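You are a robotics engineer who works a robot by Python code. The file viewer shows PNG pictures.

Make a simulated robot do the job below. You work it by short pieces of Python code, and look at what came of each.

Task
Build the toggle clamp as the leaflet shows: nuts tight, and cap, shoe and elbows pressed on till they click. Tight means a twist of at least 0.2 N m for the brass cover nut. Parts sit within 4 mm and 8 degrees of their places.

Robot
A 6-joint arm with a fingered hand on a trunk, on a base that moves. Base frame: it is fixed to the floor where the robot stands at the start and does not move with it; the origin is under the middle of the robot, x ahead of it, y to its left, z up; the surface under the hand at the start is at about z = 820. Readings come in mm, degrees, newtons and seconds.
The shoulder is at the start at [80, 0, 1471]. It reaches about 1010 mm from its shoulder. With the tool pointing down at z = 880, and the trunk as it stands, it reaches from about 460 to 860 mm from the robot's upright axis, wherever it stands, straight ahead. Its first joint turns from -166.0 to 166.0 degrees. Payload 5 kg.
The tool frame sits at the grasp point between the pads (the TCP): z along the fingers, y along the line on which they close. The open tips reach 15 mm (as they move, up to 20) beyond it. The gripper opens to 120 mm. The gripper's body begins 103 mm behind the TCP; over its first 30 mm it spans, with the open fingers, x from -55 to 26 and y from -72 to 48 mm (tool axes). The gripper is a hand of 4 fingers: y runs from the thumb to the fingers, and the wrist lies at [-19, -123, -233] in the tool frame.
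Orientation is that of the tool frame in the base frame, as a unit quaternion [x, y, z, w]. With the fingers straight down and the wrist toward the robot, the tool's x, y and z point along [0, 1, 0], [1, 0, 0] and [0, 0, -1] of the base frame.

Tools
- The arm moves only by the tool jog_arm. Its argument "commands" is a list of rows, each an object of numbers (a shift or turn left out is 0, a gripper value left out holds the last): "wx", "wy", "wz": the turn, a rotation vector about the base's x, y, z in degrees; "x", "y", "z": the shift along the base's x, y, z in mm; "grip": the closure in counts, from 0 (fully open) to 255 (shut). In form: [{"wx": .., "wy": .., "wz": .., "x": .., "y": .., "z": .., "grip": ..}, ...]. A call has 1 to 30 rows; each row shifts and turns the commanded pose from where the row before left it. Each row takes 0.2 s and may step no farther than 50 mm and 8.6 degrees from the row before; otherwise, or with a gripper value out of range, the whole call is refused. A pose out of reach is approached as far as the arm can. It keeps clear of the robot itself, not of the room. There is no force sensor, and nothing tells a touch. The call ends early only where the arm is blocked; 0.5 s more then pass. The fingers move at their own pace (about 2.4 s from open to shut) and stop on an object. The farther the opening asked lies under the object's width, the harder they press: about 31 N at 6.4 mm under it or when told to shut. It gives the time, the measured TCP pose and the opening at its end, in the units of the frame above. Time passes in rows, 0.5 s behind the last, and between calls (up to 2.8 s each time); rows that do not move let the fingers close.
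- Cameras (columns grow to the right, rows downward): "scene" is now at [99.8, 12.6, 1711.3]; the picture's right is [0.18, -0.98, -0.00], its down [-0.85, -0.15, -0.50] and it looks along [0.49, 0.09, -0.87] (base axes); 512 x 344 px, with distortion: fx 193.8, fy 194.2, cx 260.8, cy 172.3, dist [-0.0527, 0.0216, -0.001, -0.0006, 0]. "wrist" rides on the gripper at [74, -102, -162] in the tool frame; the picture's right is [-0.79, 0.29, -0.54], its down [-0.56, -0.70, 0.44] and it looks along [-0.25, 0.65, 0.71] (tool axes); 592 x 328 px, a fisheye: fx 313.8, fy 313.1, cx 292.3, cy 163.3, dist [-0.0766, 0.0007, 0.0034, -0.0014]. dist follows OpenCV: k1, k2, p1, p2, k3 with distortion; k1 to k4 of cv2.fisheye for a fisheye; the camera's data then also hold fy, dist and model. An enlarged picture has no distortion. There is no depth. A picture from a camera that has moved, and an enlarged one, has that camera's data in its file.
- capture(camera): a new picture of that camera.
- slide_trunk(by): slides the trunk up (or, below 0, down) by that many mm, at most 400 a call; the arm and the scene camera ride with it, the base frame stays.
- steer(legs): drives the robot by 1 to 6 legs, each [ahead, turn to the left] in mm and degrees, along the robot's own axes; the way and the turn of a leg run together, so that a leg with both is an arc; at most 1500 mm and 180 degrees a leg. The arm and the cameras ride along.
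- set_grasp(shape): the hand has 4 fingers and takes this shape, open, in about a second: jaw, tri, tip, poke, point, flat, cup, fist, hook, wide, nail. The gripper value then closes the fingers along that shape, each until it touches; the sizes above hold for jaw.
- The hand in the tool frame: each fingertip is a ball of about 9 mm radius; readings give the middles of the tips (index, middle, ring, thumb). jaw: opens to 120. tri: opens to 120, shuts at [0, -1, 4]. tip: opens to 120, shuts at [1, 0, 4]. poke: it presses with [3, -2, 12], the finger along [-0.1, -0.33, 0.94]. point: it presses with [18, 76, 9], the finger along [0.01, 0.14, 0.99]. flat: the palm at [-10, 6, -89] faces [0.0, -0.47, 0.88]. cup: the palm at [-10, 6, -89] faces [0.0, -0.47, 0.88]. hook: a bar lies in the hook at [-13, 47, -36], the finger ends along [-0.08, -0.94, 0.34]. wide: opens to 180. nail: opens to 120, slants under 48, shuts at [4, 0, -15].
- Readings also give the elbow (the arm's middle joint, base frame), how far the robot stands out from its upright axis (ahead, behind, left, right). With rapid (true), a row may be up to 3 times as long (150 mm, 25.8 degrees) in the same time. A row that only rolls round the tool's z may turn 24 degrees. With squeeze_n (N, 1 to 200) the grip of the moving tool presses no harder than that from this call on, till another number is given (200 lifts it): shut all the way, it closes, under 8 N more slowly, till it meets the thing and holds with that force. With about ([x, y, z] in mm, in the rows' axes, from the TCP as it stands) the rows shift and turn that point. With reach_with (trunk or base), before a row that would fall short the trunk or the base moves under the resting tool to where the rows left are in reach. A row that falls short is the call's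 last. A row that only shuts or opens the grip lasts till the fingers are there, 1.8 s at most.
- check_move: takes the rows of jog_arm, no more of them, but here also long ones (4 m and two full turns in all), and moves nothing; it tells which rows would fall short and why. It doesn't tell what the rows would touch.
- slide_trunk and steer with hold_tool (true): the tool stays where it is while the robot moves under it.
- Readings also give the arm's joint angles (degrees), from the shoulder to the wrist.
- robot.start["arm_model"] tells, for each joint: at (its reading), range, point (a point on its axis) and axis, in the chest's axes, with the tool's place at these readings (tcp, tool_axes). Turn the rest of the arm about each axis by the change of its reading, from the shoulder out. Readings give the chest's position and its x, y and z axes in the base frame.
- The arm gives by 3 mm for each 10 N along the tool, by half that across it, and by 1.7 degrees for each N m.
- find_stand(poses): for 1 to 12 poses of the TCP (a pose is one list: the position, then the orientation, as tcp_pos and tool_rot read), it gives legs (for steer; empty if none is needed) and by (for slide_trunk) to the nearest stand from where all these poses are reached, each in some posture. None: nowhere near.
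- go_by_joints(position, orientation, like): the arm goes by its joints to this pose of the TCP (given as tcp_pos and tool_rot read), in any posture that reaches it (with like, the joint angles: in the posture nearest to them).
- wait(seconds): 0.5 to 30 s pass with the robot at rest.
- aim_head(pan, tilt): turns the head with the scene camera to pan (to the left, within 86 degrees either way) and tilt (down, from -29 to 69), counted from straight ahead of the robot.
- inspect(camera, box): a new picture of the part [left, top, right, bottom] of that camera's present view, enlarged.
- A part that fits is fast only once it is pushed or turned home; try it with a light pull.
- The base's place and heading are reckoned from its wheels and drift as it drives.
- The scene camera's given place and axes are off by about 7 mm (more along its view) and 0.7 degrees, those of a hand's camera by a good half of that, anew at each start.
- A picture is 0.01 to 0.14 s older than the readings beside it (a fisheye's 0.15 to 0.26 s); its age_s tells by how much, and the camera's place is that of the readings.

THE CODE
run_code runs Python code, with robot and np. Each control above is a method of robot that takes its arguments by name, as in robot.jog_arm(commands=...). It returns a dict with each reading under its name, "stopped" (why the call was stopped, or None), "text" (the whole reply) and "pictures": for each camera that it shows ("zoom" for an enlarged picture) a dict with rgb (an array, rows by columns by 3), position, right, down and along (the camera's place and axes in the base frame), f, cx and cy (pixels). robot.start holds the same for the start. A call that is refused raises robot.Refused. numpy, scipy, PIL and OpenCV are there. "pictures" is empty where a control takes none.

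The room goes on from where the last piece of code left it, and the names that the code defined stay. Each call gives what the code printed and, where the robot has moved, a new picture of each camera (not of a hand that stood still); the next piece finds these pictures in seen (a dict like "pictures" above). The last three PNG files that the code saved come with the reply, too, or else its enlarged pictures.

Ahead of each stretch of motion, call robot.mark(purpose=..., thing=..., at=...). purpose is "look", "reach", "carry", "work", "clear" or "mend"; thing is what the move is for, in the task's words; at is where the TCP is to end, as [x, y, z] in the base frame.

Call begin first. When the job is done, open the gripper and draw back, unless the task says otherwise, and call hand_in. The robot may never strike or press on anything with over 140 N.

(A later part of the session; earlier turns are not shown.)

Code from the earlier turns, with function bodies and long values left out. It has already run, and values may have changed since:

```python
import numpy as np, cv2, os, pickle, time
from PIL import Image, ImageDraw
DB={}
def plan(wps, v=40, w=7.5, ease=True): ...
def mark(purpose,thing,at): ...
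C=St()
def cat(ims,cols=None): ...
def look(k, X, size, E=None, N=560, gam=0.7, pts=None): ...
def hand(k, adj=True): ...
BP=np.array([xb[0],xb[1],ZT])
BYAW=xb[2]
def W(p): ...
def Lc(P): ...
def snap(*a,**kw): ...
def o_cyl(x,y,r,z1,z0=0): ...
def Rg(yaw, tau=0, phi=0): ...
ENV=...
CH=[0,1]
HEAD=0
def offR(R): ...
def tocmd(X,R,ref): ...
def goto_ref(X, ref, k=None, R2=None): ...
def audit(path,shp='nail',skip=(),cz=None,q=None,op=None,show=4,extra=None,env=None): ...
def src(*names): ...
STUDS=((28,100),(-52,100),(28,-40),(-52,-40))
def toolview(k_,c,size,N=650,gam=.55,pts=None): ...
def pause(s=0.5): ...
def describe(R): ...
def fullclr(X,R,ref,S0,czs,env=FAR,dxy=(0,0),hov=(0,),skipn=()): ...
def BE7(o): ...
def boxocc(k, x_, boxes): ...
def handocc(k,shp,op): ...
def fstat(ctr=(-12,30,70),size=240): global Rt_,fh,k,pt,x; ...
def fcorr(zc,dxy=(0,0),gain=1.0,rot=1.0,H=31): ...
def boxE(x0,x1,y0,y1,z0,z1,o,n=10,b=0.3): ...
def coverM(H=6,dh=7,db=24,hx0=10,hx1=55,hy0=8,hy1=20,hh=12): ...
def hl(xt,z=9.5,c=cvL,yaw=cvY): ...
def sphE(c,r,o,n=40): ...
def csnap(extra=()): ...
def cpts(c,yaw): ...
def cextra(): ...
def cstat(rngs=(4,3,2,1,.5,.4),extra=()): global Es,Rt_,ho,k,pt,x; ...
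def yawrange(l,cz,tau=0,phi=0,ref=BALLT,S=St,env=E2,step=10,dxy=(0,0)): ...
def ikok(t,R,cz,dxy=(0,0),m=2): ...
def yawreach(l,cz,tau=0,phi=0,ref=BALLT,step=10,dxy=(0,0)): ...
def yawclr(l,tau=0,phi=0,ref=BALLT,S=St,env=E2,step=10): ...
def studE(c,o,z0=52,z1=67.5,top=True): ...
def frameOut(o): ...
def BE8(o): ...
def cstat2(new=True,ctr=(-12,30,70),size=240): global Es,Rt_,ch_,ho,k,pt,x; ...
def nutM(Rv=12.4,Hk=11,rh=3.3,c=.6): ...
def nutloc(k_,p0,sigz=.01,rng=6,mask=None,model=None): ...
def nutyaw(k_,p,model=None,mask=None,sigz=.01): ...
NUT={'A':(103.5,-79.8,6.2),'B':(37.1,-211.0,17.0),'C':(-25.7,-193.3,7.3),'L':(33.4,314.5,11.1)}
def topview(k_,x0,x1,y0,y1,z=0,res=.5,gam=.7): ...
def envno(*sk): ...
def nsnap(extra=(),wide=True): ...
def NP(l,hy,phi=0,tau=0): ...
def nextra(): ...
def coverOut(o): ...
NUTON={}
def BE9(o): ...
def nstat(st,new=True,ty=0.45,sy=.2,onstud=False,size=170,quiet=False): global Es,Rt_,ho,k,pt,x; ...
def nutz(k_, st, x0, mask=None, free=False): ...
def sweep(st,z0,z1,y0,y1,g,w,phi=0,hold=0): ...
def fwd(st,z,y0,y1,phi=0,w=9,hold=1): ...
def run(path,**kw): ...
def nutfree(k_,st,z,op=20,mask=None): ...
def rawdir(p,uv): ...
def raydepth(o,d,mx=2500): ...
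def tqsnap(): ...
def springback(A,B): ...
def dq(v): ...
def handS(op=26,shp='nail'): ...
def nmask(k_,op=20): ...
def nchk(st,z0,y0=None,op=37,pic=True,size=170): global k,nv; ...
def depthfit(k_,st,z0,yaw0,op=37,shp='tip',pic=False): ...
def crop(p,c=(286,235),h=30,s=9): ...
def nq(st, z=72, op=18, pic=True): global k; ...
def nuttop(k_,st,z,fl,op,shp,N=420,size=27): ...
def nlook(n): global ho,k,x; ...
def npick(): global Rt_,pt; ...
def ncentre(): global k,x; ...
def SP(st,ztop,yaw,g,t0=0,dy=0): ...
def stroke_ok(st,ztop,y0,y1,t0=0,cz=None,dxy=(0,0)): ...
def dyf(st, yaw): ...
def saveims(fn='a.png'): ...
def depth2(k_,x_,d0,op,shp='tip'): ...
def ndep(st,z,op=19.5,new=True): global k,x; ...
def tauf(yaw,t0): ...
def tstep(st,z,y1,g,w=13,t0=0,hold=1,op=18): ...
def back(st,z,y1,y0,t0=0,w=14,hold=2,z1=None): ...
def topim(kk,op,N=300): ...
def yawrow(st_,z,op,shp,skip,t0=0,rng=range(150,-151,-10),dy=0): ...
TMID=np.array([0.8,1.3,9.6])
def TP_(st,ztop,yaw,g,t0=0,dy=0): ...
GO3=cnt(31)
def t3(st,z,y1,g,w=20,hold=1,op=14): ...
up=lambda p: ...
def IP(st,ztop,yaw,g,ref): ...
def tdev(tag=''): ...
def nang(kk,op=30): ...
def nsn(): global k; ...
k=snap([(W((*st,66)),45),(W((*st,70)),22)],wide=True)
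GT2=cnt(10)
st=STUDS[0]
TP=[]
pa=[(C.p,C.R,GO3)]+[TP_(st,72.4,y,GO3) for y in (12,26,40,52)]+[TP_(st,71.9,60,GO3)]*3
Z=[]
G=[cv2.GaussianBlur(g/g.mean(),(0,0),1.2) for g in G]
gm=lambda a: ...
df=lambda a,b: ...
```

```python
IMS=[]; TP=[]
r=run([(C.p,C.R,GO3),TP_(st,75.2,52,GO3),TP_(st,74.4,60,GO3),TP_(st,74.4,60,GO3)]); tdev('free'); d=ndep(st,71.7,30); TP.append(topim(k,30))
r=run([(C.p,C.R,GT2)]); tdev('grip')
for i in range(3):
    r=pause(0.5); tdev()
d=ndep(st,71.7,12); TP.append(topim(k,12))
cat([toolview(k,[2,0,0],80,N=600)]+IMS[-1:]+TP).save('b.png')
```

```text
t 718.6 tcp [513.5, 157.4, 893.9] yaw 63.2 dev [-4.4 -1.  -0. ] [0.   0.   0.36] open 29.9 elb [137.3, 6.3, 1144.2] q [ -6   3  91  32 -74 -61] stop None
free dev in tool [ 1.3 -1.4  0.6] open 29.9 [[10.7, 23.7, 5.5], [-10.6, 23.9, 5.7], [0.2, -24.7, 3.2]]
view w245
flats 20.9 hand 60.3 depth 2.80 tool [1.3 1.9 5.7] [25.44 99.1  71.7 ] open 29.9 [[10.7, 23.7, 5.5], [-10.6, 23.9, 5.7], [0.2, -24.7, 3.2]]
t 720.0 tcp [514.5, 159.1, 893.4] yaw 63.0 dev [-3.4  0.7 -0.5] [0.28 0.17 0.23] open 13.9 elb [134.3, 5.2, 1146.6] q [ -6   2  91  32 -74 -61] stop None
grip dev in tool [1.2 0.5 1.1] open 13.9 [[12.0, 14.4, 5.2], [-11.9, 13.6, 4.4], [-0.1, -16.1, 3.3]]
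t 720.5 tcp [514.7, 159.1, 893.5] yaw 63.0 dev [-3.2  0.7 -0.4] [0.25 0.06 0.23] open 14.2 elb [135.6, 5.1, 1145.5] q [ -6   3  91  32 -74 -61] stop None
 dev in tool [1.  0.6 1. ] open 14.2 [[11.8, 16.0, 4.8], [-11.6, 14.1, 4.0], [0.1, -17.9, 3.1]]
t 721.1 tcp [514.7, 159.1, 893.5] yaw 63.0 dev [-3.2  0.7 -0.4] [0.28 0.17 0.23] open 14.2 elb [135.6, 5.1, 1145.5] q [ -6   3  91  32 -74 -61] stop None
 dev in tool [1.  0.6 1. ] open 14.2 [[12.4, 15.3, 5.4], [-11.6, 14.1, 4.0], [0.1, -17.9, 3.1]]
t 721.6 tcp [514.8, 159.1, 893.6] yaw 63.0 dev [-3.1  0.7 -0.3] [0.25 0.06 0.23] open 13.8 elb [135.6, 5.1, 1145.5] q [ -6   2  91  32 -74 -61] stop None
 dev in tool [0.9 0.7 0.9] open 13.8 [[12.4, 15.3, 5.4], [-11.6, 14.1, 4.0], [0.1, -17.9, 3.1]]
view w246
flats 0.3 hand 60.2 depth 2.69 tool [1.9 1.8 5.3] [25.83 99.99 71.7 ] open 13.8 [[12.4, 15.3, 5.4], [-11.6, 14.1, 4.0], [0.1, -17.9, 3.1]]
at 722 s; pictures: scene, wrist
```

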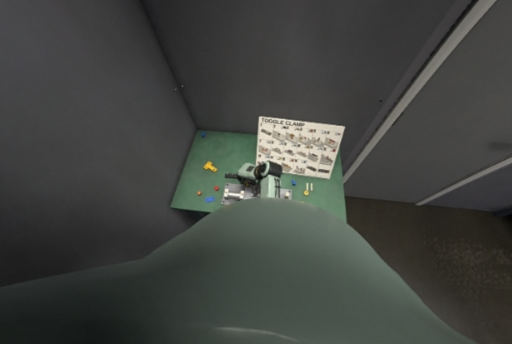

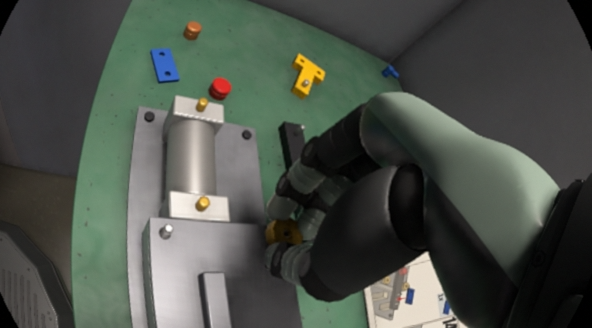

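```python
IMS=[]; TP=[]
for y in (44,28,12):
    t3(st,74.4,y,GT2,w=8,hold=0,op=13); tdev()
saveims(); cat(TP).save('b.png')
```

```text
t 722.4 tcp [513.2, 158.9, 893.5] yaw 47.2 dev [-4.2  0.4 -0.4] [0.45 0.19 0.37] open 14.4 elb [107.1, 4.8, 1143.9] q [ -8  -2  95  25 -66 -44] stop None
view w247
flats 17.3 hand 44.4 depth 2.64 tool [0.9 2.1 5.4] [ 26.84 100.22  71.7 ] open 14.4 [[12.6, 15.2, 4.0], [-11.6, 14.1, 4.0], [-1.6, -15.9, 2.0]]
 dev in tool [ 1.6 -0.6  1. ] open 14.4 [[12.6, 15.2, 4.0], [-11.6, 14.1, 4.0], [-1.6, -15.9, 2.0]]
t 723.8 tcp [513.0, 159.3, 893.8] yaw 31.2 dev [-4.   0.6 -0.1] [0.11 0.2  0.37] open 13.9 elb [86.5, 2.9, 1140.7] q [-13  -5  98  13 -59 -21] stop None
view w248
flats 2.3 hand 28.4 depth 2.62 tool [1.3 1.8 5.3] [ 26.61 100.26  71.7 ] open 13.9 [[12.6, 15.2, 4.0], [-11.6, 14.1, 4.0], [-1.1, -16.1, 3.2]]
 dev in tool [ 1.5 -0.7  0.7] open 13.9 [[12.6, 15.2, 4.0], [-11.6, 14.1, 4.0], [-1.1, -16.1, 3.2]]
t 724.5 tcp [513.1, 157.8, 894.4] yaw 15.3 dev [-3.5 -1.3  0.5] [0.3  0.2  0.46] open 13.9 elb [74.6, -1.5, 1141.2] q [-18  -6 100  -2 -57   4] stop None
view w249
flats 17.5 hand 12.4 depth 2.58 tool [1.3 1.7 5.7] [27.15 99.46 71.7 ] open 13.9 [[12.6, 15.2, 4.0], [-11.6, 14.1, 4.0], [-1.1, -16.1, 3.2]]
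 dev in tool [-0.7 -1.1  0.1] open 13.9 [[12.6, 15.2, 4.0], [-11.6, 14.1, 4.0], [-1.1, -16.1, 3.2]]
at 725 s; pictures: scene, wrist, a.png, b.png
```

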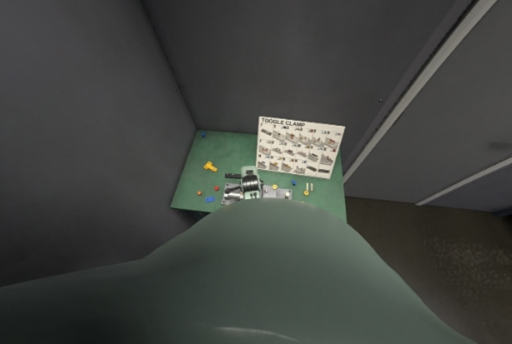

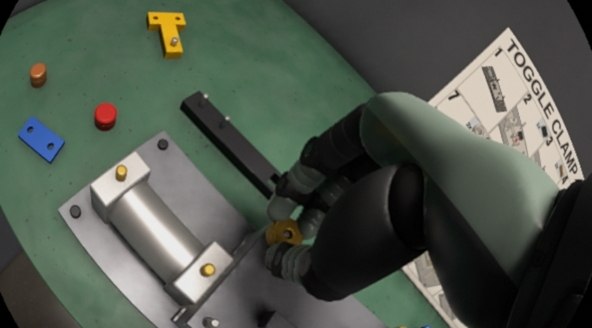

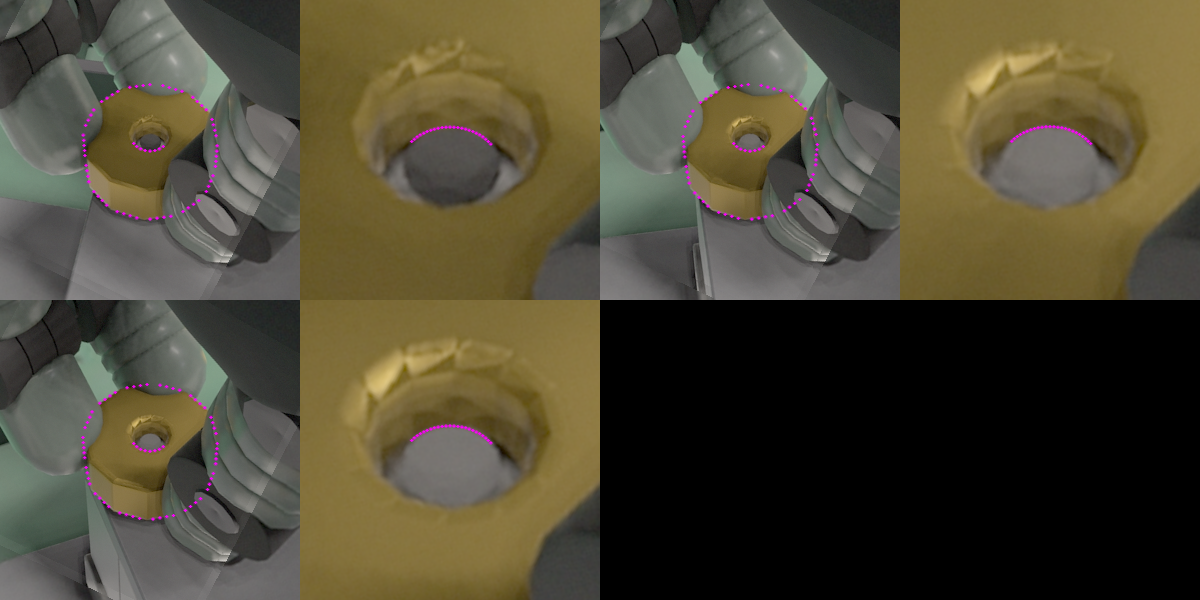

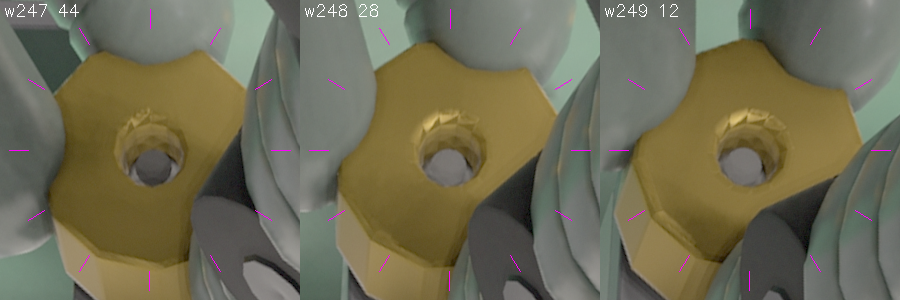

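```python
IMS=[]; TP=[]
for y in (-4,-20,-36):
    t3(st,74.3,y,GT2,w=8,hold=0,op=13); tdev()
saveims(); cat(TP).save('b.png')
```

```text
t 725.4 tcp [513.2, 158.1, 894.4] yaw -0.6 dev [-3.2 -1.4  0.6] [ 0.4  -0.25  0.54] open 13.6 elb [78.5, -0.3, 1142.6] q [-24  -6 100 -16 -60  29] stop None
view w250
flats 4.4 hand -3.4 depth 2.50 tool [1.8 1.4 5.7] [27.21 99.58 71.7 ] open 13.6 [[12.6, 15.2, 4.0], [-11.4, 14.9, 4.2], [-0.6, -17.0, 3.4]]
 dev in tool [-1.1 -0.6  0. ] open 13.6 [[12.6, 15.2, 4.0], [-11.4, 14.9, 4.2], [-0.6, -17.0, 3.4]]
t 726.3 tcp [513.0, 160.6, 893.6] yaw -16.4 dev [-3.3  0.6 -0.2] [ 0.34 -0.46  0.77] open 14.1 elb [91.7, 5.8, 1142.9] q [-30  -4  98 -28 -68  51] stop None
view w251
flats 23.2 hand -19.3 depth 2.58 tool [1.1 1.4 5.8] [26.19 99.87 71.7 ] open 14.1 [[12.6, 15.2, 4.0], [-11.4, 15.5, 4.8], [-0.6, -17.0, 3.4]]
 dev in tool [ 0.7 -0.9  0.8] open 14.1 [[12.6, 15.2, 4.0], [-11.4, 15.5, 4.8], [-0.6, -17.0, 3.4]]
t 727.2 tcp [513.3, 161.2, 893.7] yaw -32.4 dev [-3.   0.7 -0.1] [ 0.47 -0.4   0.83] open 14.1 elb [113.2, 19.3, 1142.9] q [-33   0  94 -34 -78  68] stop None
view w252
flats 11.8 hand -35.2 depth 2.52 tool [0.3 1.4 5.8] [27.03 99.64 71.7 ] open 14.1 [[10.4, 14.3, 4.1], [-11.4, 15.5, 4.8], [-1.2, -16.1, 2.4]]
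 dev in tool [ 0.6 -0.9  0.7] open 14.1 [[10.4, 14.3, 4.1], [-11.4, 15.5, 4.8], [-1.2, -16.1, 2.4]]
at 727 s; pictures: scene, wrist, a.png, b.png
```

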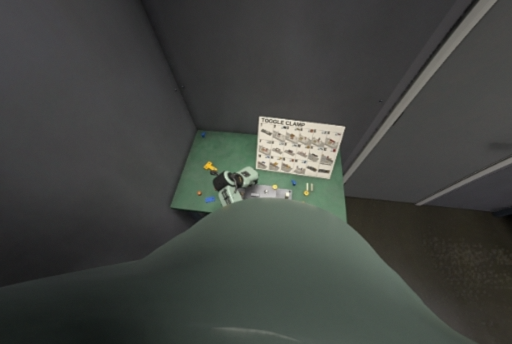

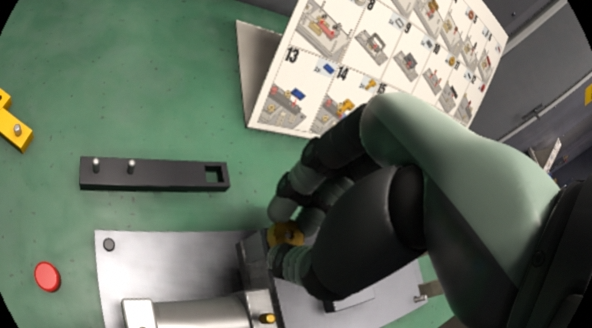

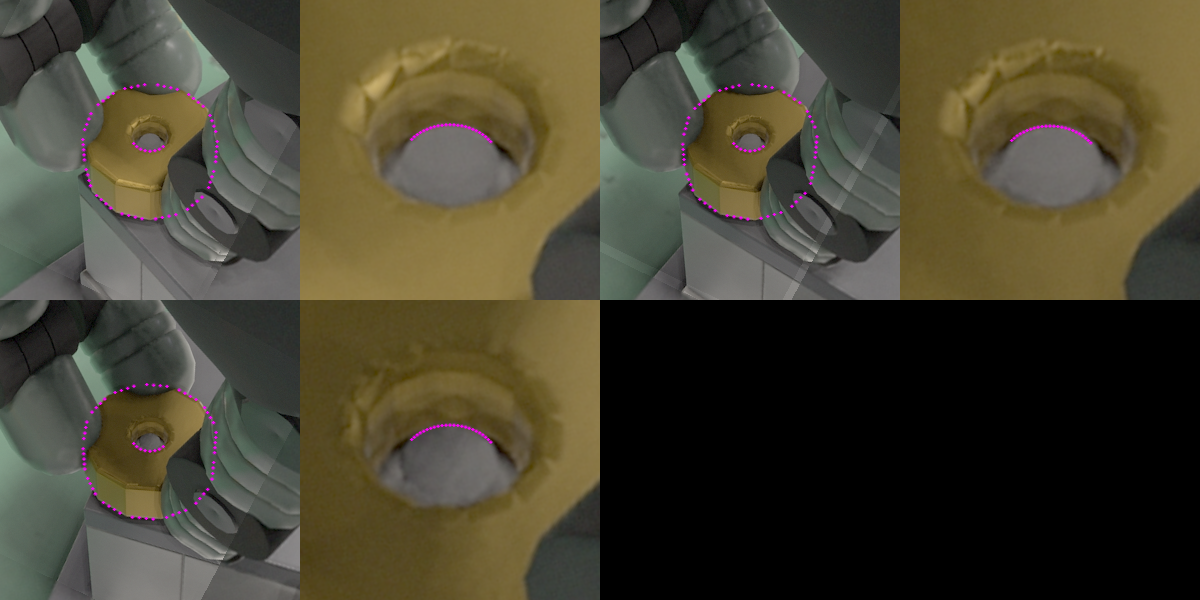

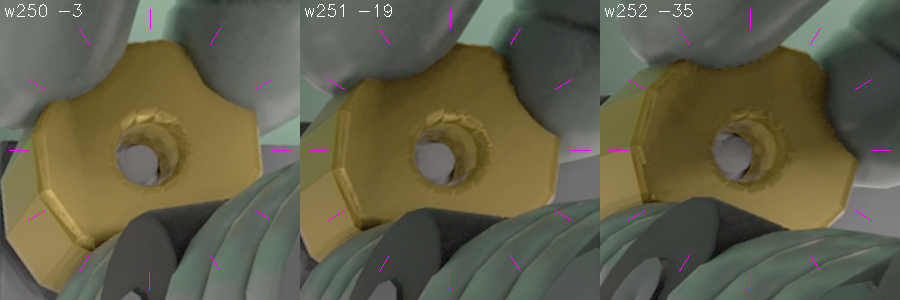

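```python
IMS=[]; TP=[]
t3(st,74.3,-52,GT2,w=8,hold=0,op=13); tdev()
t3(st,74.3,-64,GT2,w=6,hold=1,op=13); tdev()
A=tqsnap()
r=run([(C.p,C.R,GO3)]*3); tdev('free')
B=tqsnap(); springback(A,B)
d=ndep(st,71.7,30); TP.append(topim(k,30))
saveims(); cat(TP).save('b.png')
```

```text
t 728.0 tcp [514.2, 161.9, 894.5] yaw -47.9 dev [-2.2  1.   0.7] [ 0.16 -0.43  1.28] open 14.0 elb [140.1, 40.3, 1146.9] q [-36   4  88 -37 -88  83] stop None
view w253
flats 0.2 hand -50.7 depth 2.64 tool [-0.2  1.7  6.2] [28.4  99.49 71.7 ] open 14.0 [[10.4, 14.3, 4.1], [-12.7, 16.0, 4.8], [-1.5, -16.5, 2.8]]
 dev in tool [ 1.2 -0.7 -0.1] open 14.0 [[10.4, 14.3, 4.1], [-12.7, 16.0, 4.8], [-1.5, -16.5, 2.8]]
t 729.1 tcp [513.7, 159.3, 894.4] yaw -60.3 dev [-2.9 -1.9  0.6] [ 0.   -0.47  0.84] open 14.5 elb [158.2, 58.1, 1155.7] q [-36   8  84 -37 -95  94] stop None
view w254
flats 23.7 hand -63.2 depth 2.26 tool [-1.1  1.8  6.7] [25.43 96.2  71.7 ] open 14.5 [[11.0, 15.1, 3.9], [-10.5, 14.7, 3.2], [-2.1, -18.1, 3.0]]
 dev in tool [-1.   1.2  0. ] open 14.5 [[11.0, 15.1, 3.9], [-10.5, 14.7, 3.2], [-2.1, -18.1, 3.0]]
t 730.6 tcp [513.5, 159.6, 894.7] yaw -60.7 dev [-3.1 -1.6  0.9] [ 0.11 -0.44  0.51] open 30.5 elb [159.1, 55.7, 1153.7] q [-36   8  84 -37 -95  94] stop None
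free dev in tool [-1.   0.9 -0.3] open 30.5 [[11.1, 23.8, 5.2], [-11.5, 24.2, 4.7], [-0.1, -24.3, 2.4]]
113 pts; shift [-2.16 -2.03  0.37] turn [ 0.01 -0.01 -0.49] sd [0.   0.01 0.  ] res 0.002 => twist about 0.29 N m
view w255
flats 26.1 hand -63.5 depth 2.83 tool [1.8 1.2 6.7] [28.35 98.1  71.7 ] open 30.5 [[11.1, 23.8, 5.2], [-11.5, 24.2, 4.7], [-0.1, -24.3, 2.4]]
at 731 s; pictures: scene, wrist, a.png, b.png
```

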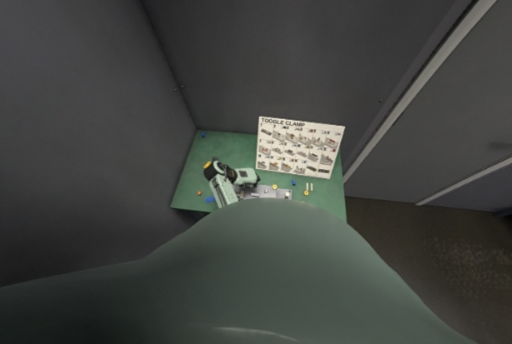

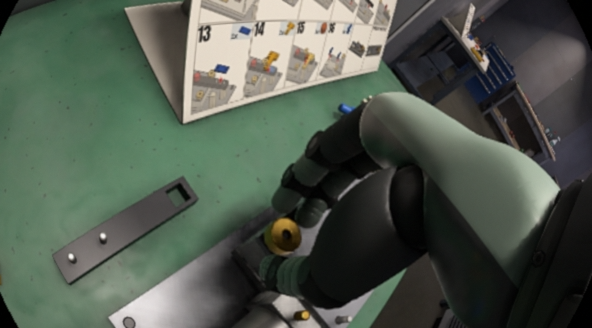

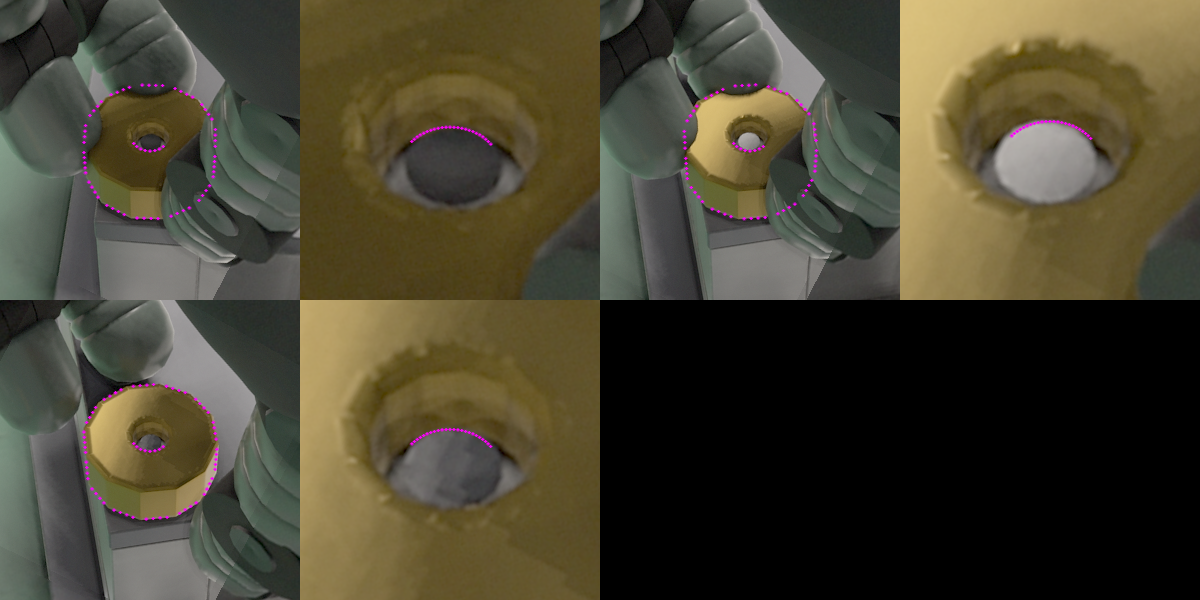

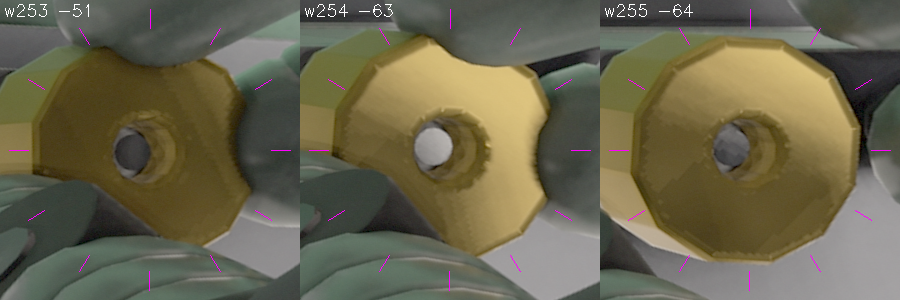

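```python
IMS=[]; TP=[]
r=run([TP_(st,74.8,y,GO3) for y in (-57,-43,-29,-15,-1,13)]+[TP_(st,74.3,20,GO3)]*2+[TP_(st,74.3,20,GT2)]*2); tdev('grip'); d=ndep(st,71.7,13); TP.append(topim(k,13))
for y in (4,-12,-28):
    t3(st,74.3,y,GT2,w=8,hold=0,op=13); tdev()
saveims(); cat(TP).save('b.png')
```

```text
t 734.2 tcp [514.6, 156.5, 893.1] yaw 23.0 dev [-2.2 -2.4 -0.7] [0.22 0.13 0.19] open 14.1 elb [80.3, -1.3, 1144.7] q [-15  -6  99   6 -57  -9] stop None
grip dev in tool [-2.1 -0.4  1.3] open 14.1 [[13.8, 17.7, 5.4], [-11.8, 12.8, 3.2], [0.8, -16.9, 3.2]]
view w256
flats 26.6 hand 20.2 depth 2.50 tool [3.  1.5 4.9] [26.37 99.61 71.7 ] open 14.1 [[13.8, 17.7, 5.4], [-11.8, 12.8, 3.2], [0.8, -16.9, 3.2]]
t 735.3 tcp [513.7, 158.4, 893.2] yaw 7.1 dev [-2.8 -0.9 -0.6] [ 0.49 -0.13  0.32] open 14.1 elb [78.3, -1.0, 1142.9] q [-21  -6 100 -10 -58  17] stop None
view w257
flats 24.7 hand 4.3 depth 2.45 tool [1.8 1.5 4.7] [27.11 99.25 71.7 ] open 14.1 [[12.1, 15.2, 3.6], [-12.6, 14.5, 3.8], [-2.7, -15.6, 2.6]]
 dev in tool [-0.6 -0.3  1.2] open 14.1 [[12.1, 15.2, 3.6], [-12.6, 14.5, 3.8], [-2.7, -15.6, 2.6]]
t 736.1 tcp [513.6, 160.8, 894.2] yaw -8.3 dev [-2.7  1.1  0.4] [ 0.31 -0.19  0.91] open 14.1 elb [83.1, 1.6, 1140.1] q [-27  -5  99 -23 -64  40] stop None
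view w258
flats 24.8 hand -11.1 depth 2.50 tool [0.1 2.1 5.8] [27.91 99.34 71.7 ] open 14.1 [[12.1, 13.9, 3.8], [-11.2, 16.5, 4.0], [-5.9, -15.9, 2.0]]
 dev in tool [ 1.4 -0.3  0.2] open 14.1 [[12.1, 13.9, 3.8], [-11.2, 16.5, 4.0], [-5.9, -15.9, 2.0]]
t 737.0 tcp [512.4, 157.3, 894.2] yaw -24.7 dev [-3.8 -2.9  0.4] [ 0.5  -0.36  0.53] open 13.4 elb [100.0, 10.0, 1145.5] q [-32  -2  96 -31 -73  60] stop None
view w259
flats 22.8 hand -27.4 depth 2.41 tool [1.7 1.4 5.7] [26.15 97.56 71.7 ] open 13.4 [[11.0, 17.1, 4.8], [-11.6, 9.7, 3.0], [-3.3, -16.5, 1.3]]
 dev in tool [-2.8  0.   0.2] open 13.4 [[11.0, 17.1, 4.8], [-11.6, 9.7, 3.0], [-3.3, -16.5, 1.3]]
at 737 s; pictures: scene, wrist, a.png, b.png
```

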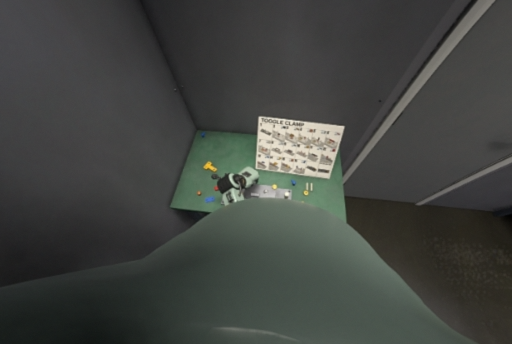

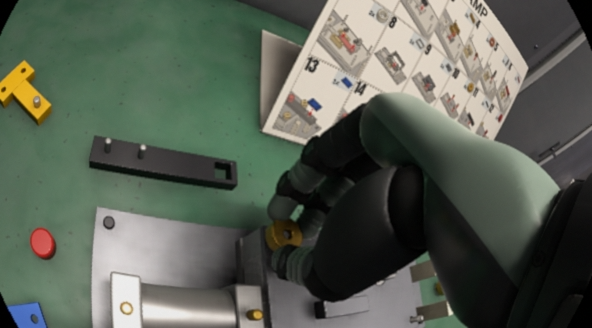

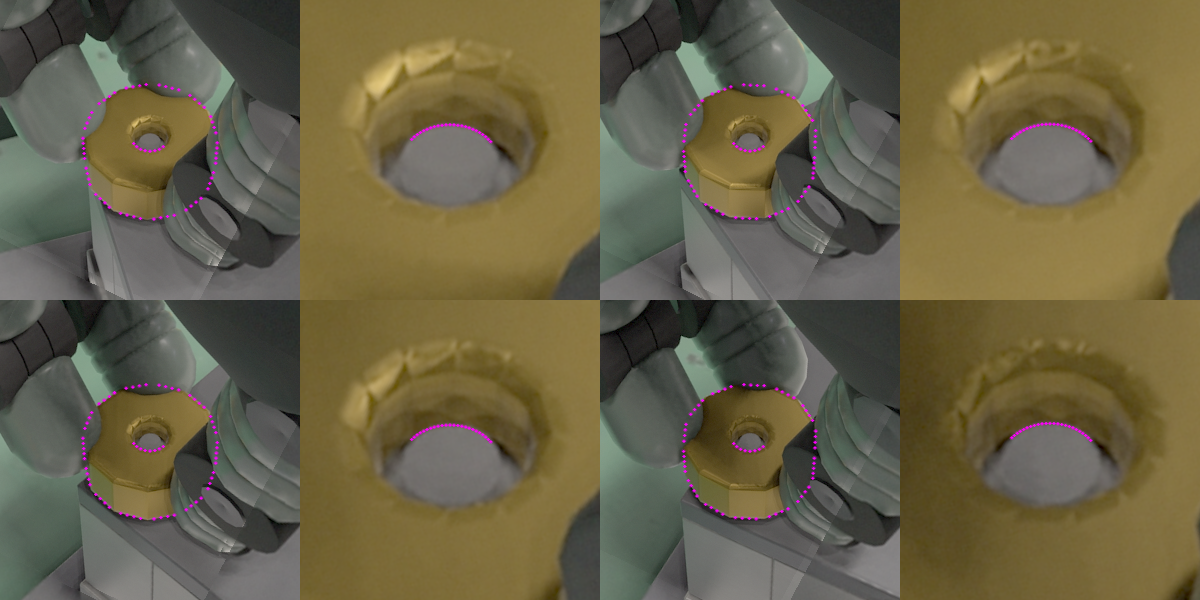

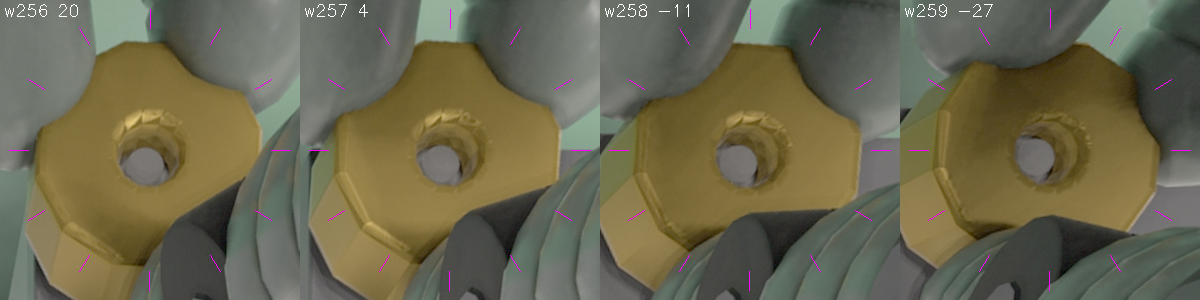

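```python
IMS=[]; TP=[]
pa=[(C.p,C.R,GO3)]+[TP_(st,z_,y_,GO3) for z_,y_ in ((77,-28),(86,-26),(98,-20),(106,-12),(110,-6))]; pa+=[pa[-1]]*2
mark('clear','brass cover nut',pa[-1][0])
r=run(pa)
k=snap([(W((*c,66)),45) for c in STUDS]+[(W((*c,70)),22) for c in (STUDS[0],STUDS[2])]+[(W((-12,30,56)),200),(W((-26,52,62)),80),(W((-26,121,58)),50)])
for st in (STUDS[0],STUDS[2]): d=ndep(st,71.7,30,new=False); TP.append(topim(k,30))
cat([IMS[0],TP[0],IMS[1],TP[1]]).save('b.png')
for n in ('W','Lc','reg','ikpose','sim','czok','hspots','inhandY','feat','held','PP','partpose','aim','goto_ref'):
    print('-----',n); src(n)
print(CH,HEAD,BP,BYAW)
```

```text
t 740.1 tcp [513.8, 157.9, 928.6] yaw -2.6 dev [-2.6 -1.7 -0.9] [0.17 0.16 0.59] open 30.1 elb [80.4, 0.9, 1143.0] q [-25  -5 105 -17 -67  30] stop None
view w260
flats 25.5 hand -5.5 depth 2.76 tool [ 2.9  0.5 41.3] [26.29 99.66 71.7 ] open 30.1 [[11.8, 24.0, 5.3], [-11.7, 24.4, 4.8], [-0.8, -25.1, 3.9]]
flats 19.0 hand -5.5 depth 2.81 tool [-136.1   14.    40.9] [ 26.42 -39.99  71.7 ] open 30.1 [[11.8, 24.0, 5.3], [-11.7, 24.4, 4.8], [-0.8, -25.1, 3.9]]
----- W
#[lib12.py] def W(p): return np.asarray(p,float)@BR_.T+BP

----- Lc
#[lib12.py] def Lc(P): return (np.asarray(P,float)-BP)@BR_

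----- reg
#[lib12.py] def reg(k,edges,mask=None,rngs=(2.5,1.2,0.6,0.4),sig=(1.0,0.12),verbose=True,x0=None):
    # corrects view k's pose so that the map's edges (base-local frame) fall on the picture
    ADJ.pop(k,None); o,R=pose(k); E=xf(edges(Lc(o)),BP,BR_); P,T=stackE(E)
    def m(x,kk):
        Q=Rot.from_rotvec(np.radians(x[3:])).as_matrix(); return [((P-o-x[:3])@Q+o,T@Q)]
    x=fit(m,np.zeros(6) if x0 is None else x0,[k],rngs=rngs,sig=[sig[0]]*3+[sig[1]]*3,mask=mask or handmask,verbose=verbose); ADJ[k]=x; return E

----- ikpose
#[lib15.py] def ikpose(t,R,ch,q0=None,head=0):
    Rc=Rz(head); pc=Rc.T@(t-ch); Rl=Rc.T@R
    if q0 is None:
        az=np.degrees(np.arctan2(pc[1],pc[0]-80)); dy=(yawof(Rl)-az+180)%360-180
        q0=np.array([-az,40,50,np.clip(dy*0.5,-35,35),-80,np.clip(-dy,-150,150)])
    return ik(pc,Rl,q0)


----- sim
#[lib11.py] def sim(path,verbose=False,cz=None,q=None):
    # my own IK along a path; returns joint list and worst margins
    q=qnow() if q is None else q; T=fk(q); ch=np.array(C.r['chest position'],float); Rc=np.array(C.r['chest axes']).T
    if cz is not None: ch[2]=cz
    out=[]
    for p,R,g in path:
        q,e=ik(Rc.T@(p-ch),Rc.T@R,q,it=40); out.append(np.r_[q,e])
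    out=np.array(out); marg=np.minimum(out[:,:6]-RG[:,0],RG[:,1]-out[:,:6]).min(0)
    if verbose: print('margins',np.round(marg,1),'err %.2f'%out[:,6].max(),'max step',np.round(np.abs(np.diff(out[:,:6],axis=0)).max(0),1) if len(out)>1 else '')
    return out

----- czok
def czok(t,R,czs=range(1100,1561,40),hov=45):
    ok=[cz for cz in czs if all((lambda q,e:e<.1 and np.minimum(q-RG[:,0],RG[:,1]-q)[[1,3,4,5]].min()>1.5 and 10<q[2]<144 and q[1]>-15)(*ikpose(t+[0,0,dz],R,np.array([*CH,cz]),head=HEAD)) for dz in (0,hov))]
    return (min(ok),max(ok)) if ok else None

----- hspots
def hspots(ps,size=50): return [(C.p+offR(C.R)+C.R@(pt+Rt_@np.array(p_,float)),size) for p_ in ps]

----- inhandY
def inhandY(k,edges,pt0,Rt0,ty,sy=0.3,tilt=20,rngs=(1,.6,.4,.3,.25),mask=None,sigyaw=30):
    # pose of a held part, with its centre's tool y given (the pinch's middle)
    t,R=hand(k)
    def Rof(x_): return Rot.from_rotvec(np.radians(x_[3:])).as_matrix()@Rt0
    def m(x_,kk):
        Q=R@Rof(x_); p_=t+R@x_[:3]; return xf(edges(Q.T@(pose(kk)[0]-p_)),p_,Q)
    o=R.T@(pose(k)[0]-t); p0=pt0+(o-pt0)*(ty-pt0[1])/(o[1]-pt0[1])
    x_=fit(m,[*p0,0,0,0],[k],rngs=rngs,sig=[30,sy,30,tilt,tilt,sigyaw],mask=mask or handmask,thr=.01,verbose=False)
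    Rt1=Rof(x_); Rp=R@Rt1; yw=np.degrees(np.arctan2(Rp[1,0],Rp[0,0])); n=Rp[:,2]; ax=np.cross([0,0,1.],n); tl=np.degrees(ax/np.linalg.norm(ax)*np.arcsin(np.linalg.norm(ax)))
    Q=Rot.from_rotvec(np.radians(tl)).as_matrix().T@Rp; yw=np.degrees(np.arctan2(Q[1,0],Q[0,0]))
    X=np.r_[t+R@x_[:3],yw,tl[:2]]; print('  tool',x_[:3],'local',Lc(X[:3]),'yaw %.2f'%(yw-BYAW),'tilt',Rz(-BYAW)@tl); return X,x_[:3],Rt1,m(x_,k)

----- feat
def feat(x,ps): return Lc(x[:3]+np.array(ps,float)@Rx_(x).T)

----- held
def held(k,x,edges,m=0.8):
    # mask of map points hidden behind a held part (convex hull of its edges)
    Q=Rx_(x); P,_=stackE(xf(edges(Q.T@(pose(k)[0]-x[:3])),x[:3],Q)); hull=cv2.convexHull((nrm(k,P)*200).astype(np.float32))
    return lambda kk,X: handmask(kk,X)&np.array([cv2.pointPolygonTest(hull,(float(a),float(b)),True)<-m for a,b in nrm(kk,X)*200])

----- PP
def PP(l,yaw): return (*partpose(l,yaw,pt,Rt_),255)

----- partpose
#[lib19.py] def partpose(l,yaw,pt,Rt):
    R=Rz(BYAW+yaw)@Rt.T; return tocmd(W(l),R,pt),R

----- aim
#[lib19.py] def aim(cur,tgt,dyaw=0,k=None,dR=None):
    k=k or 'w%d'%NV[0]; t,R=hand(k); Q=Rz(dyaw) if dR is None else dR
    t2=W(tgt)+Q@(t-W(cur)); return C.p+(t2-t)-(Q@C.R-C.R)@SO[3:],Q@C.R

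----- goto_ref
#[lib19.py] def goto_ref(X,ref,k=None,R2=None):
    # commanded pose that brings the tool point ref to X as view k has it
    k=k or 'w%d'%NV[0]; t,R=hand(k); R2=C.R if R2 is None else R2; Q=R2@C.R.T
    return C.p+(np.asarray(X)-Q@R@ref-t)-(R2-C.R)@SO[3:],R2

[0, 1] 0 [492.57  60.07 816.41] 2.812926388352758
at 740 s; pictures: scene, wrist
```

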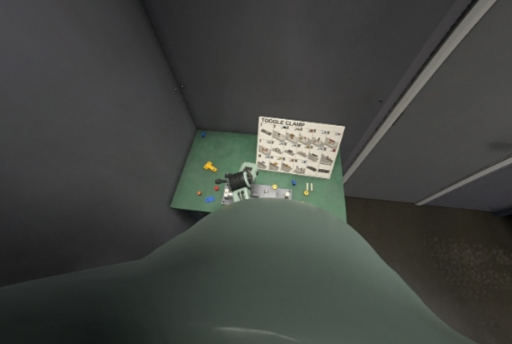

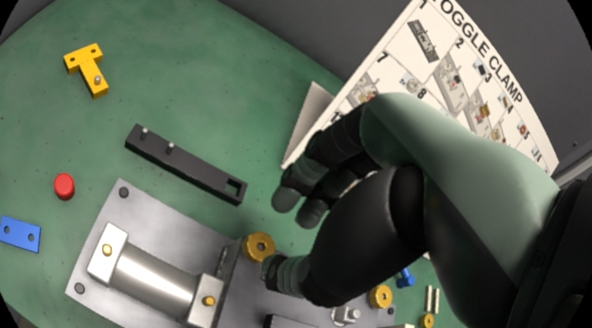

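```python
NUTON[STUDS[0]]=71.7; FLATS={'FL':25.5,'FR':19.0}
cz=C.r['chest position'][2]; print(cz,C.r['robot x, y, heading'])
for dx in (-100,-125,-150):
    print(dx)
    for n_,s_ in (('NR',STUDS[3]),('NL',STUDS[1])):
        for y0,y1 in ((150,-150),(140,-140),(150,-110)):
            print('  ',n_,y0,y1,stroke_ok(s_,76,y0,y1,0,cz,(dx,0)),'| hover',stroke_ok(s_,92,y0,y1,0,cz,(dx,0)))
    for n_ in 'CB':
        s=''
        for yaw in range(-150,151,30):
            yy=yaw+NUT[n_][2]; R=Rg(yy+BYAW,0,0)
            b=fullclr(W((*NUT[n_][:2],11.6)),R,TMID,handS(30,'tri'),(cz,),env=envno('nut'+n_,'table'),dxy=(dx,0),hov=(0,60))
            s+=' %d:%.0f%s'%(yy,b[0],b[2][0][2][:5])
        print('  ',n_,s)
```

```text
1551.1 [1.7, -0.5, 0.2]
-100
   NR 150 -150 q2min -6 q3 44..100 q5min -115.0 q6 -154..155 err 2.4 | hover q2min -6 q3 49..103 q5min -115.0 q6 -152..154 err 16.5
   NR 140 -140 q2min -6 q3 47..100 q5min -114.9 q6 -145..146 err 0.0 | hover q2min -6 q3 52..103 q5min -115.0 q6 -144..145 err 12.5
   NR 150 -110 q2min -6 q3 44..100 q5min -111.8 q6 -154..119 err 0.0 | hover q2min -6 q3 49..103 q5min -115.0 q6 -152..117 err 1.2
   NL 150 -150 q2min -3 q3 36..97 q5min -112.5 q6 -141..170 err 0.0 | hover q2min -3 q3 42..100 q5min -115.0 q6 -139..170 err 3.7
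   NL 140 -140 q2min -3 q3 41..97 q5min -112.5 q6 -132..162 err 0.0 | hover q2min -3 q3 46..100 q5min -115.0 q6 -130..161 err 3.7
   NL 150 -110 q2min -3 q3 42..97 q5min -110.8 q6 -141..134 err 0.0 | hover q2min -3 q3 47..100 q5min -113.6 q6 -139..133 err 0.0
   C  -142:-99nutB -112:22base -82:20base -52:17nutB -22:17nutB 7:15nutB 37:21nutB 67:19postF 97:-99postF 127:-99postF 157:-99nutB
   B  -133:-99strip -103:4strip -73:-6strip -43:-6strip -13:-6strip 17:-6strip 47:3strip 77:-99strip 107:-99strip 137:-7strip 167:-7strip
-125
   NR 150 -150 q2min -2 q3 30..96 q5min -111.2 q6 -155..156 err 0.0 | hover q2min -2 q3 37..99 q5min -114.8 q6 -154..155 err 0.0
   NR 140 -140 q2min -2 q3 35..96 q5min -111.2 q6 -147..147 err 0.0 | hover q2min -2 q3 41..99 q5min -114.5 q6 -145..145 err 0.0
   NR 150 -110 q2min -2 q3 30..96 q5min -105.9 q6 -155..119 err 0.0 | hover q2min -2 q3 37..99 q5min -110.1 q6 -154..117 err 0.0
   NL 150 -150 q2min 0 q3 8..94 q5min -108.0 q6 -144..171 err 1.4 | hover q2min 0 q3 27..96 q5min -111.5 q6 -142..170 err 0.0
   NL 140 -140 q2min 0 q3 26..94 q5min -108.0 q6 -135..162 err 0.0 | hover q2min 0 q3 34..96 q5min -111.5 q6 -133..161 err 0.0
   NL 150 -110 q2min 0 q3 26..94 q5min -107.4 q6 -144..135 err 0.0 | hover q2min 0 q3 34..96 q5min -110.5 q6 -142..133 err 0.0
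   C  -142:-99nutB -112:22base -82:20base -52:17nutB -22:17nutB 7:15nutB 37:21nutB 67:19postF 97:-99postF 127:-99postF 157:-99nutB
   B  -133:-99strip -103:-99strip -73:-6strip -43:-6strip -13:-6strip 17:-6strip 47:-99strip 77:-99strip 107:-99strip 137:-7strip 167:-7strip
-150
   NR 150 -150 q2min -9 q3 2..98 q5min -115.0 q6 -172..-146 err 1246.0 | hover q2min 1 q3 15..95 q5min -110.0 q6 -157..156 err 2.7
   NR 140 -140 q2min -8 q3 2..98 q5min -115.0 q6 -172..-146 err 1246.2 | hover q2min 1 q3 22..95 q5min -110.0 q6 -148..147 err 0.0
   NR 150 -110 q2min -7 q3 2..98 q5min -115.0 q6 -172..-146 err 1245.9 | hover q2min 1 q3 15..95 q5min -106.0 q6 -157..118 err 2.7
   NL 150 -150 q2min -12 q3 2..97 q5min -115.0 q6 -172..171 err 1247.7 | hover q2min -3 q3 2..97 q5min -115.0 q6 -172..170 err 1229.7
   NL 140 -140 q2min 5 q3 2..88 q5min -115.0 q6 -172..164 err 1245.5 | hover q2min 4 q3 14..92 q5min -106.7 q6 -137..162 err 8.7
   NL 150 -110 q2min -6 q3 2..97 q5min -115.0 q6 -172..-143 err 1242.4 | hover q2min -10 q3 2..100 q5min -115.0 q6 -172..134 err 1229.9
   C  -142:-99nutB -112:22base -82:20base -52:17nutB -22:17nutB 7:15nutB 37:21nutB 67:-99postF 97:-99postF 127:-99postF 157:-99nutB
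   B  -133:-99strip -103:-99strip -73:-6strip -43:-6strip -13:-6strip 17:-6strip 47:-99strip 77:-99strip 107:-99strip 137:-7strip 167:-7strip
at 740 s; pictures: none, as the robot has not moved
```

```python
ENV['nutFL']=o_cyl(28,100,12.5,71.8)
for yy in (47,57,62,67,77,87,-103):
    R=Rg(yy+BYAW,0,0)
    b=fullclr(W((*NUT['B'][:2],11.8)),R,TMID,handS(30,'tri'),(cz,),env=envno('nutB','table'),hov=(0,60))
    print(yy,b)
Image.fromarray(look('w228',W((60,-215,5)),130,[],N=600)).save('a.png')
print([kk for kk in DB if kk[0]=='w'][-5:])
```

```text
47 (3.0, 1551.1, [(3.0, 'mid', 'strips'), (28.6, 'index', 'elbowN'), (34.9, 'thumb', 'nutC')], array([ 33.,  16.,  64.,  38., -77., -91.]))
57 (6.9, 1551.1, [(6.9, 'mid', 'strips'), (29.1, 'mid', 'elbowN'), (38.8, 'index', 'base')], array([ 33.,  19.,  58.,  37., -82., -99.]))
62 (8.7, 1551.1, [(8.7, 'mid', 'strips'), (28.1, 'mid', 'elbowN'), (38.2, 'index', 'base')], array([  32.,   21.,   55.,   37.,  -84., -104.]))
67 (10.4, 1551.1, [(10.4, 'mid', 'strips'), (27.6, 'mid', 'elbowN'), (37.9, 'index', 'base')], array([  32.,   23.,   52.,   36.,  -85., -108.]))
77 (13.6, 1551.1, [(13.6, 'mid', 'strips'), (28.2, 'mid', 'elbowN'), (36.1, 'index', 'nutC')], array([  31.,   28.,   45.,   34.,  -88., -117.]))
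87 (9.8, 1551.1, [(9.8, 'thumb', 'strips'), (30.6, 'mid', 'elbowN'), (31.8, 'index', 'nutC')], array([  30.,   33.,   36.,   32.,  -89., -126.]))
-103 (3.7, 1551.1, [(3.7, 'index', 'strips'), (32.4, 'thumb', 'elbowN'), (36.6, 'thumb', 'base')], array([  3.,  14.,  66., -37., -87., 102.]))
['w256', 'w257', 'w258', 'w259', 'w260']
at 740 s; pictures: a.png
```

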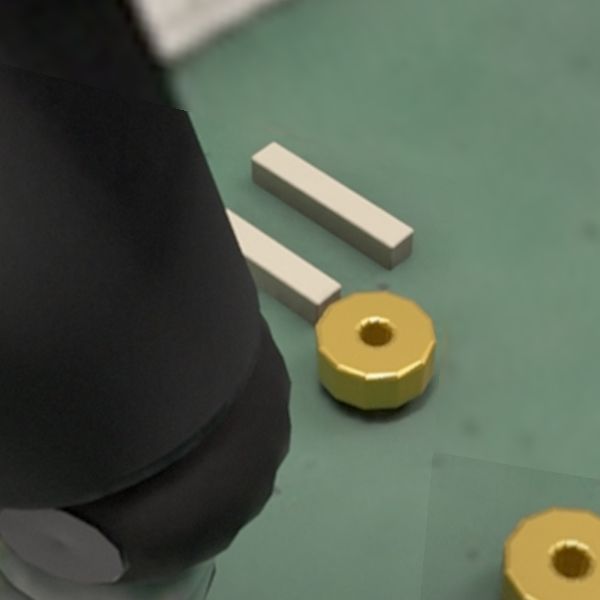

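```python
def TK(l,ztop,yaw,g,dl=(0,0,0)):
    R=Rg(yaw+BYAW,0,0); return tocmd(W((l[0],l[1],ztop-5.3)),R,TMID)-np.array(dl),R,g
B_=NUT['B'][:2]
wps=[TK((30,0),112,25,GO3),TK((34,-130),104,62,GO3),TK((37,-200),62,77,GO3),TK(B_,36,77,GO3)]
mark('reach','brass cover nut',TK(B_,17.6,77,GO3)[0])
pa=plan(wps,30,7); pa+=[pa[-1]]*3
audit(pa,'tri',op=30,show=4)
r=run(pa)
k=snap([(W((*B_,10)),45),(W((*B_,10)),100)],wide=False); ho=handocc(k,'tri',30)
x,xt,E=nutloc(k,W((*B_,15.5)),mask=ho); x,xt,E=nutyaw(k,x[:3],mask=ho)
t,R=hand(k); print(Lc(x[:3]),(x[3]-BYAW-15)%30,xt,describe(R),t-C.p-offR(C.R))
Image.fromarray(look(k,x[:3]+[0,0,8],110,E,N=700)).save('a.png')
```

```text
margins [133.2  59.2  40.1 126.9  18.7  57.9] err 0.02 max step [ 6.   4.3  9.4  8.4  4.9 13.8]
rows 19 [(10.1, 'thumb', 'nutB', 15), (17.3, 'thumb', 'crank', 4), (20.3, 'thumb', 'table', 15), (21.4, 'index', 'nutFR', 7)]
t 744.0 tcp [540.4, -151.1, 856.3] yaw 80.1 dev [-2.  -0.4  0.2] [-0.08  0.35  0.32] open 30.1 elb [261.8, -109.8, 1198.6] q [  31   26   51   34  -92 -114] stop None
view w261
[  37.35 -212.16   15.5 ] 17.308916786835606 [ 0.19  0.82 23.66] yaw 77.3 tau 0.3 phi -0.1 [-0.05 -0.56 -1.17]
at 744 s; pictures: scene, wrist, a.png
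```

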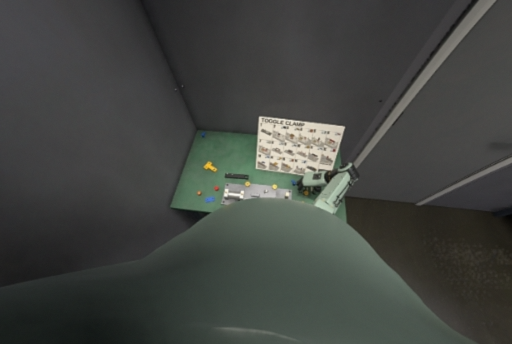

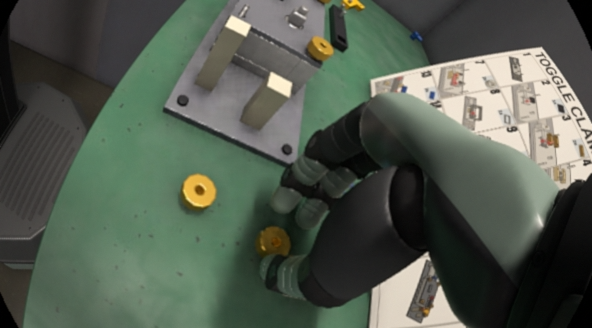

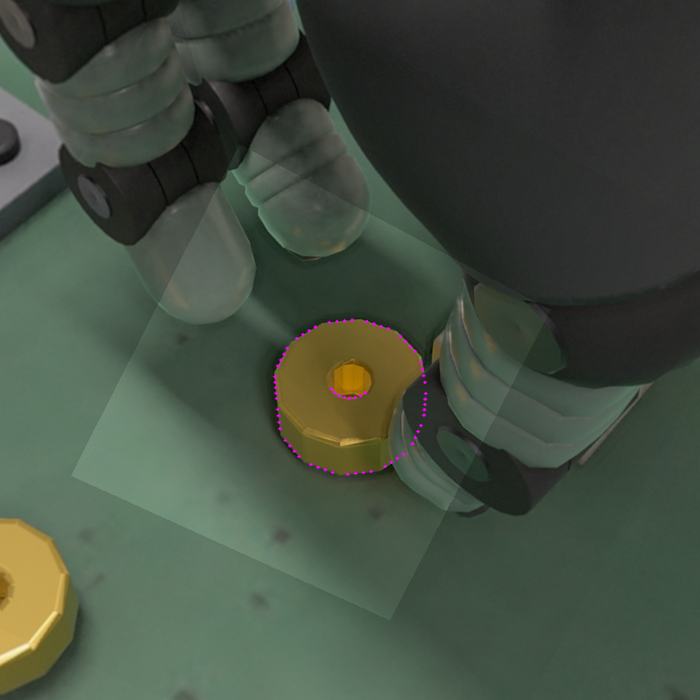

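```python
p1,R1=goto_ref(x[:3],np.array([1.3,1.6,5.7]),k)
pa=[(C.p+(p1-C.p)*np.array([a,a,b]),R1,GO3) for a,b in ((.7,.2),(1,.55),(1,.85),(1,1),(1,1),(1,1))]
r=run(pa)
k=snap([(x[:3]-[0,0,5],50)],wide=False); ho=handocc(k,'tri',30)
x,xt,E=nutloc(k,x[:3],rng=3,mask=ho); x,xt,E=nutyaw(k,x[:3],mask=ho); print(xt,Lc(x[:3]))
if abs(xt[0]-1.3)<1.5 and abs(xt[1]-1.6)<1.8 and 4.3<xt[2]<7:
    r=run([(C.p,C.R,GT2)]*2,squeeze_n=10); tdev('grip')
    k=snap([(x[:3]-[0,0,5],50)],wide=False); nm=nmask(k,14)
    x,xt,E=nutloc(k,x[:3],rng=3,mask=nm); x,xt,E=nutyaw(k,x[:3],mask=nm); print(xt,Lc(x[:3]),(x[3]-BYAW-15)%30)
Image.fromarray(look(k,x[:3],70,E,N=600)).save('a.png')
```

```text
t 745.3 tcp [540.5, -151.3, 837.7] yaw 80.1 dev [-2.8  0.4 -0.4] [-0.08  0.35  0.32] open 30.1 elb [269.3, -110.9, 1206.8] q [  31   28   45   34  -88 -117] stop None
view w262
[0.74 0.54 5.96] [  36.56 -213.15   15.5 ]
t 746.8 tcp [540.5, -151.3, 837.6] yaw 80.1 dev [-2.8  0.4 -0.5] [-0.08  0.35  0.32] open 16.7 elb [269.3, -110.9, 1206.8] q [  31   28   45   34  -88 -117] stop None
grip dev in tool [0.3 0.7 1.1] open 16.7 [[11.4, 16.2, 3.6], [-12.0, 17.8, 3.6], [-0.1, -16.9, 3.4]]
view w263
[0.52 2.35 5.85] [  37.14 -211.41   15.5 ] 12.884965991809548
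at 747 s; pictures: scene, wrist, a.png
```

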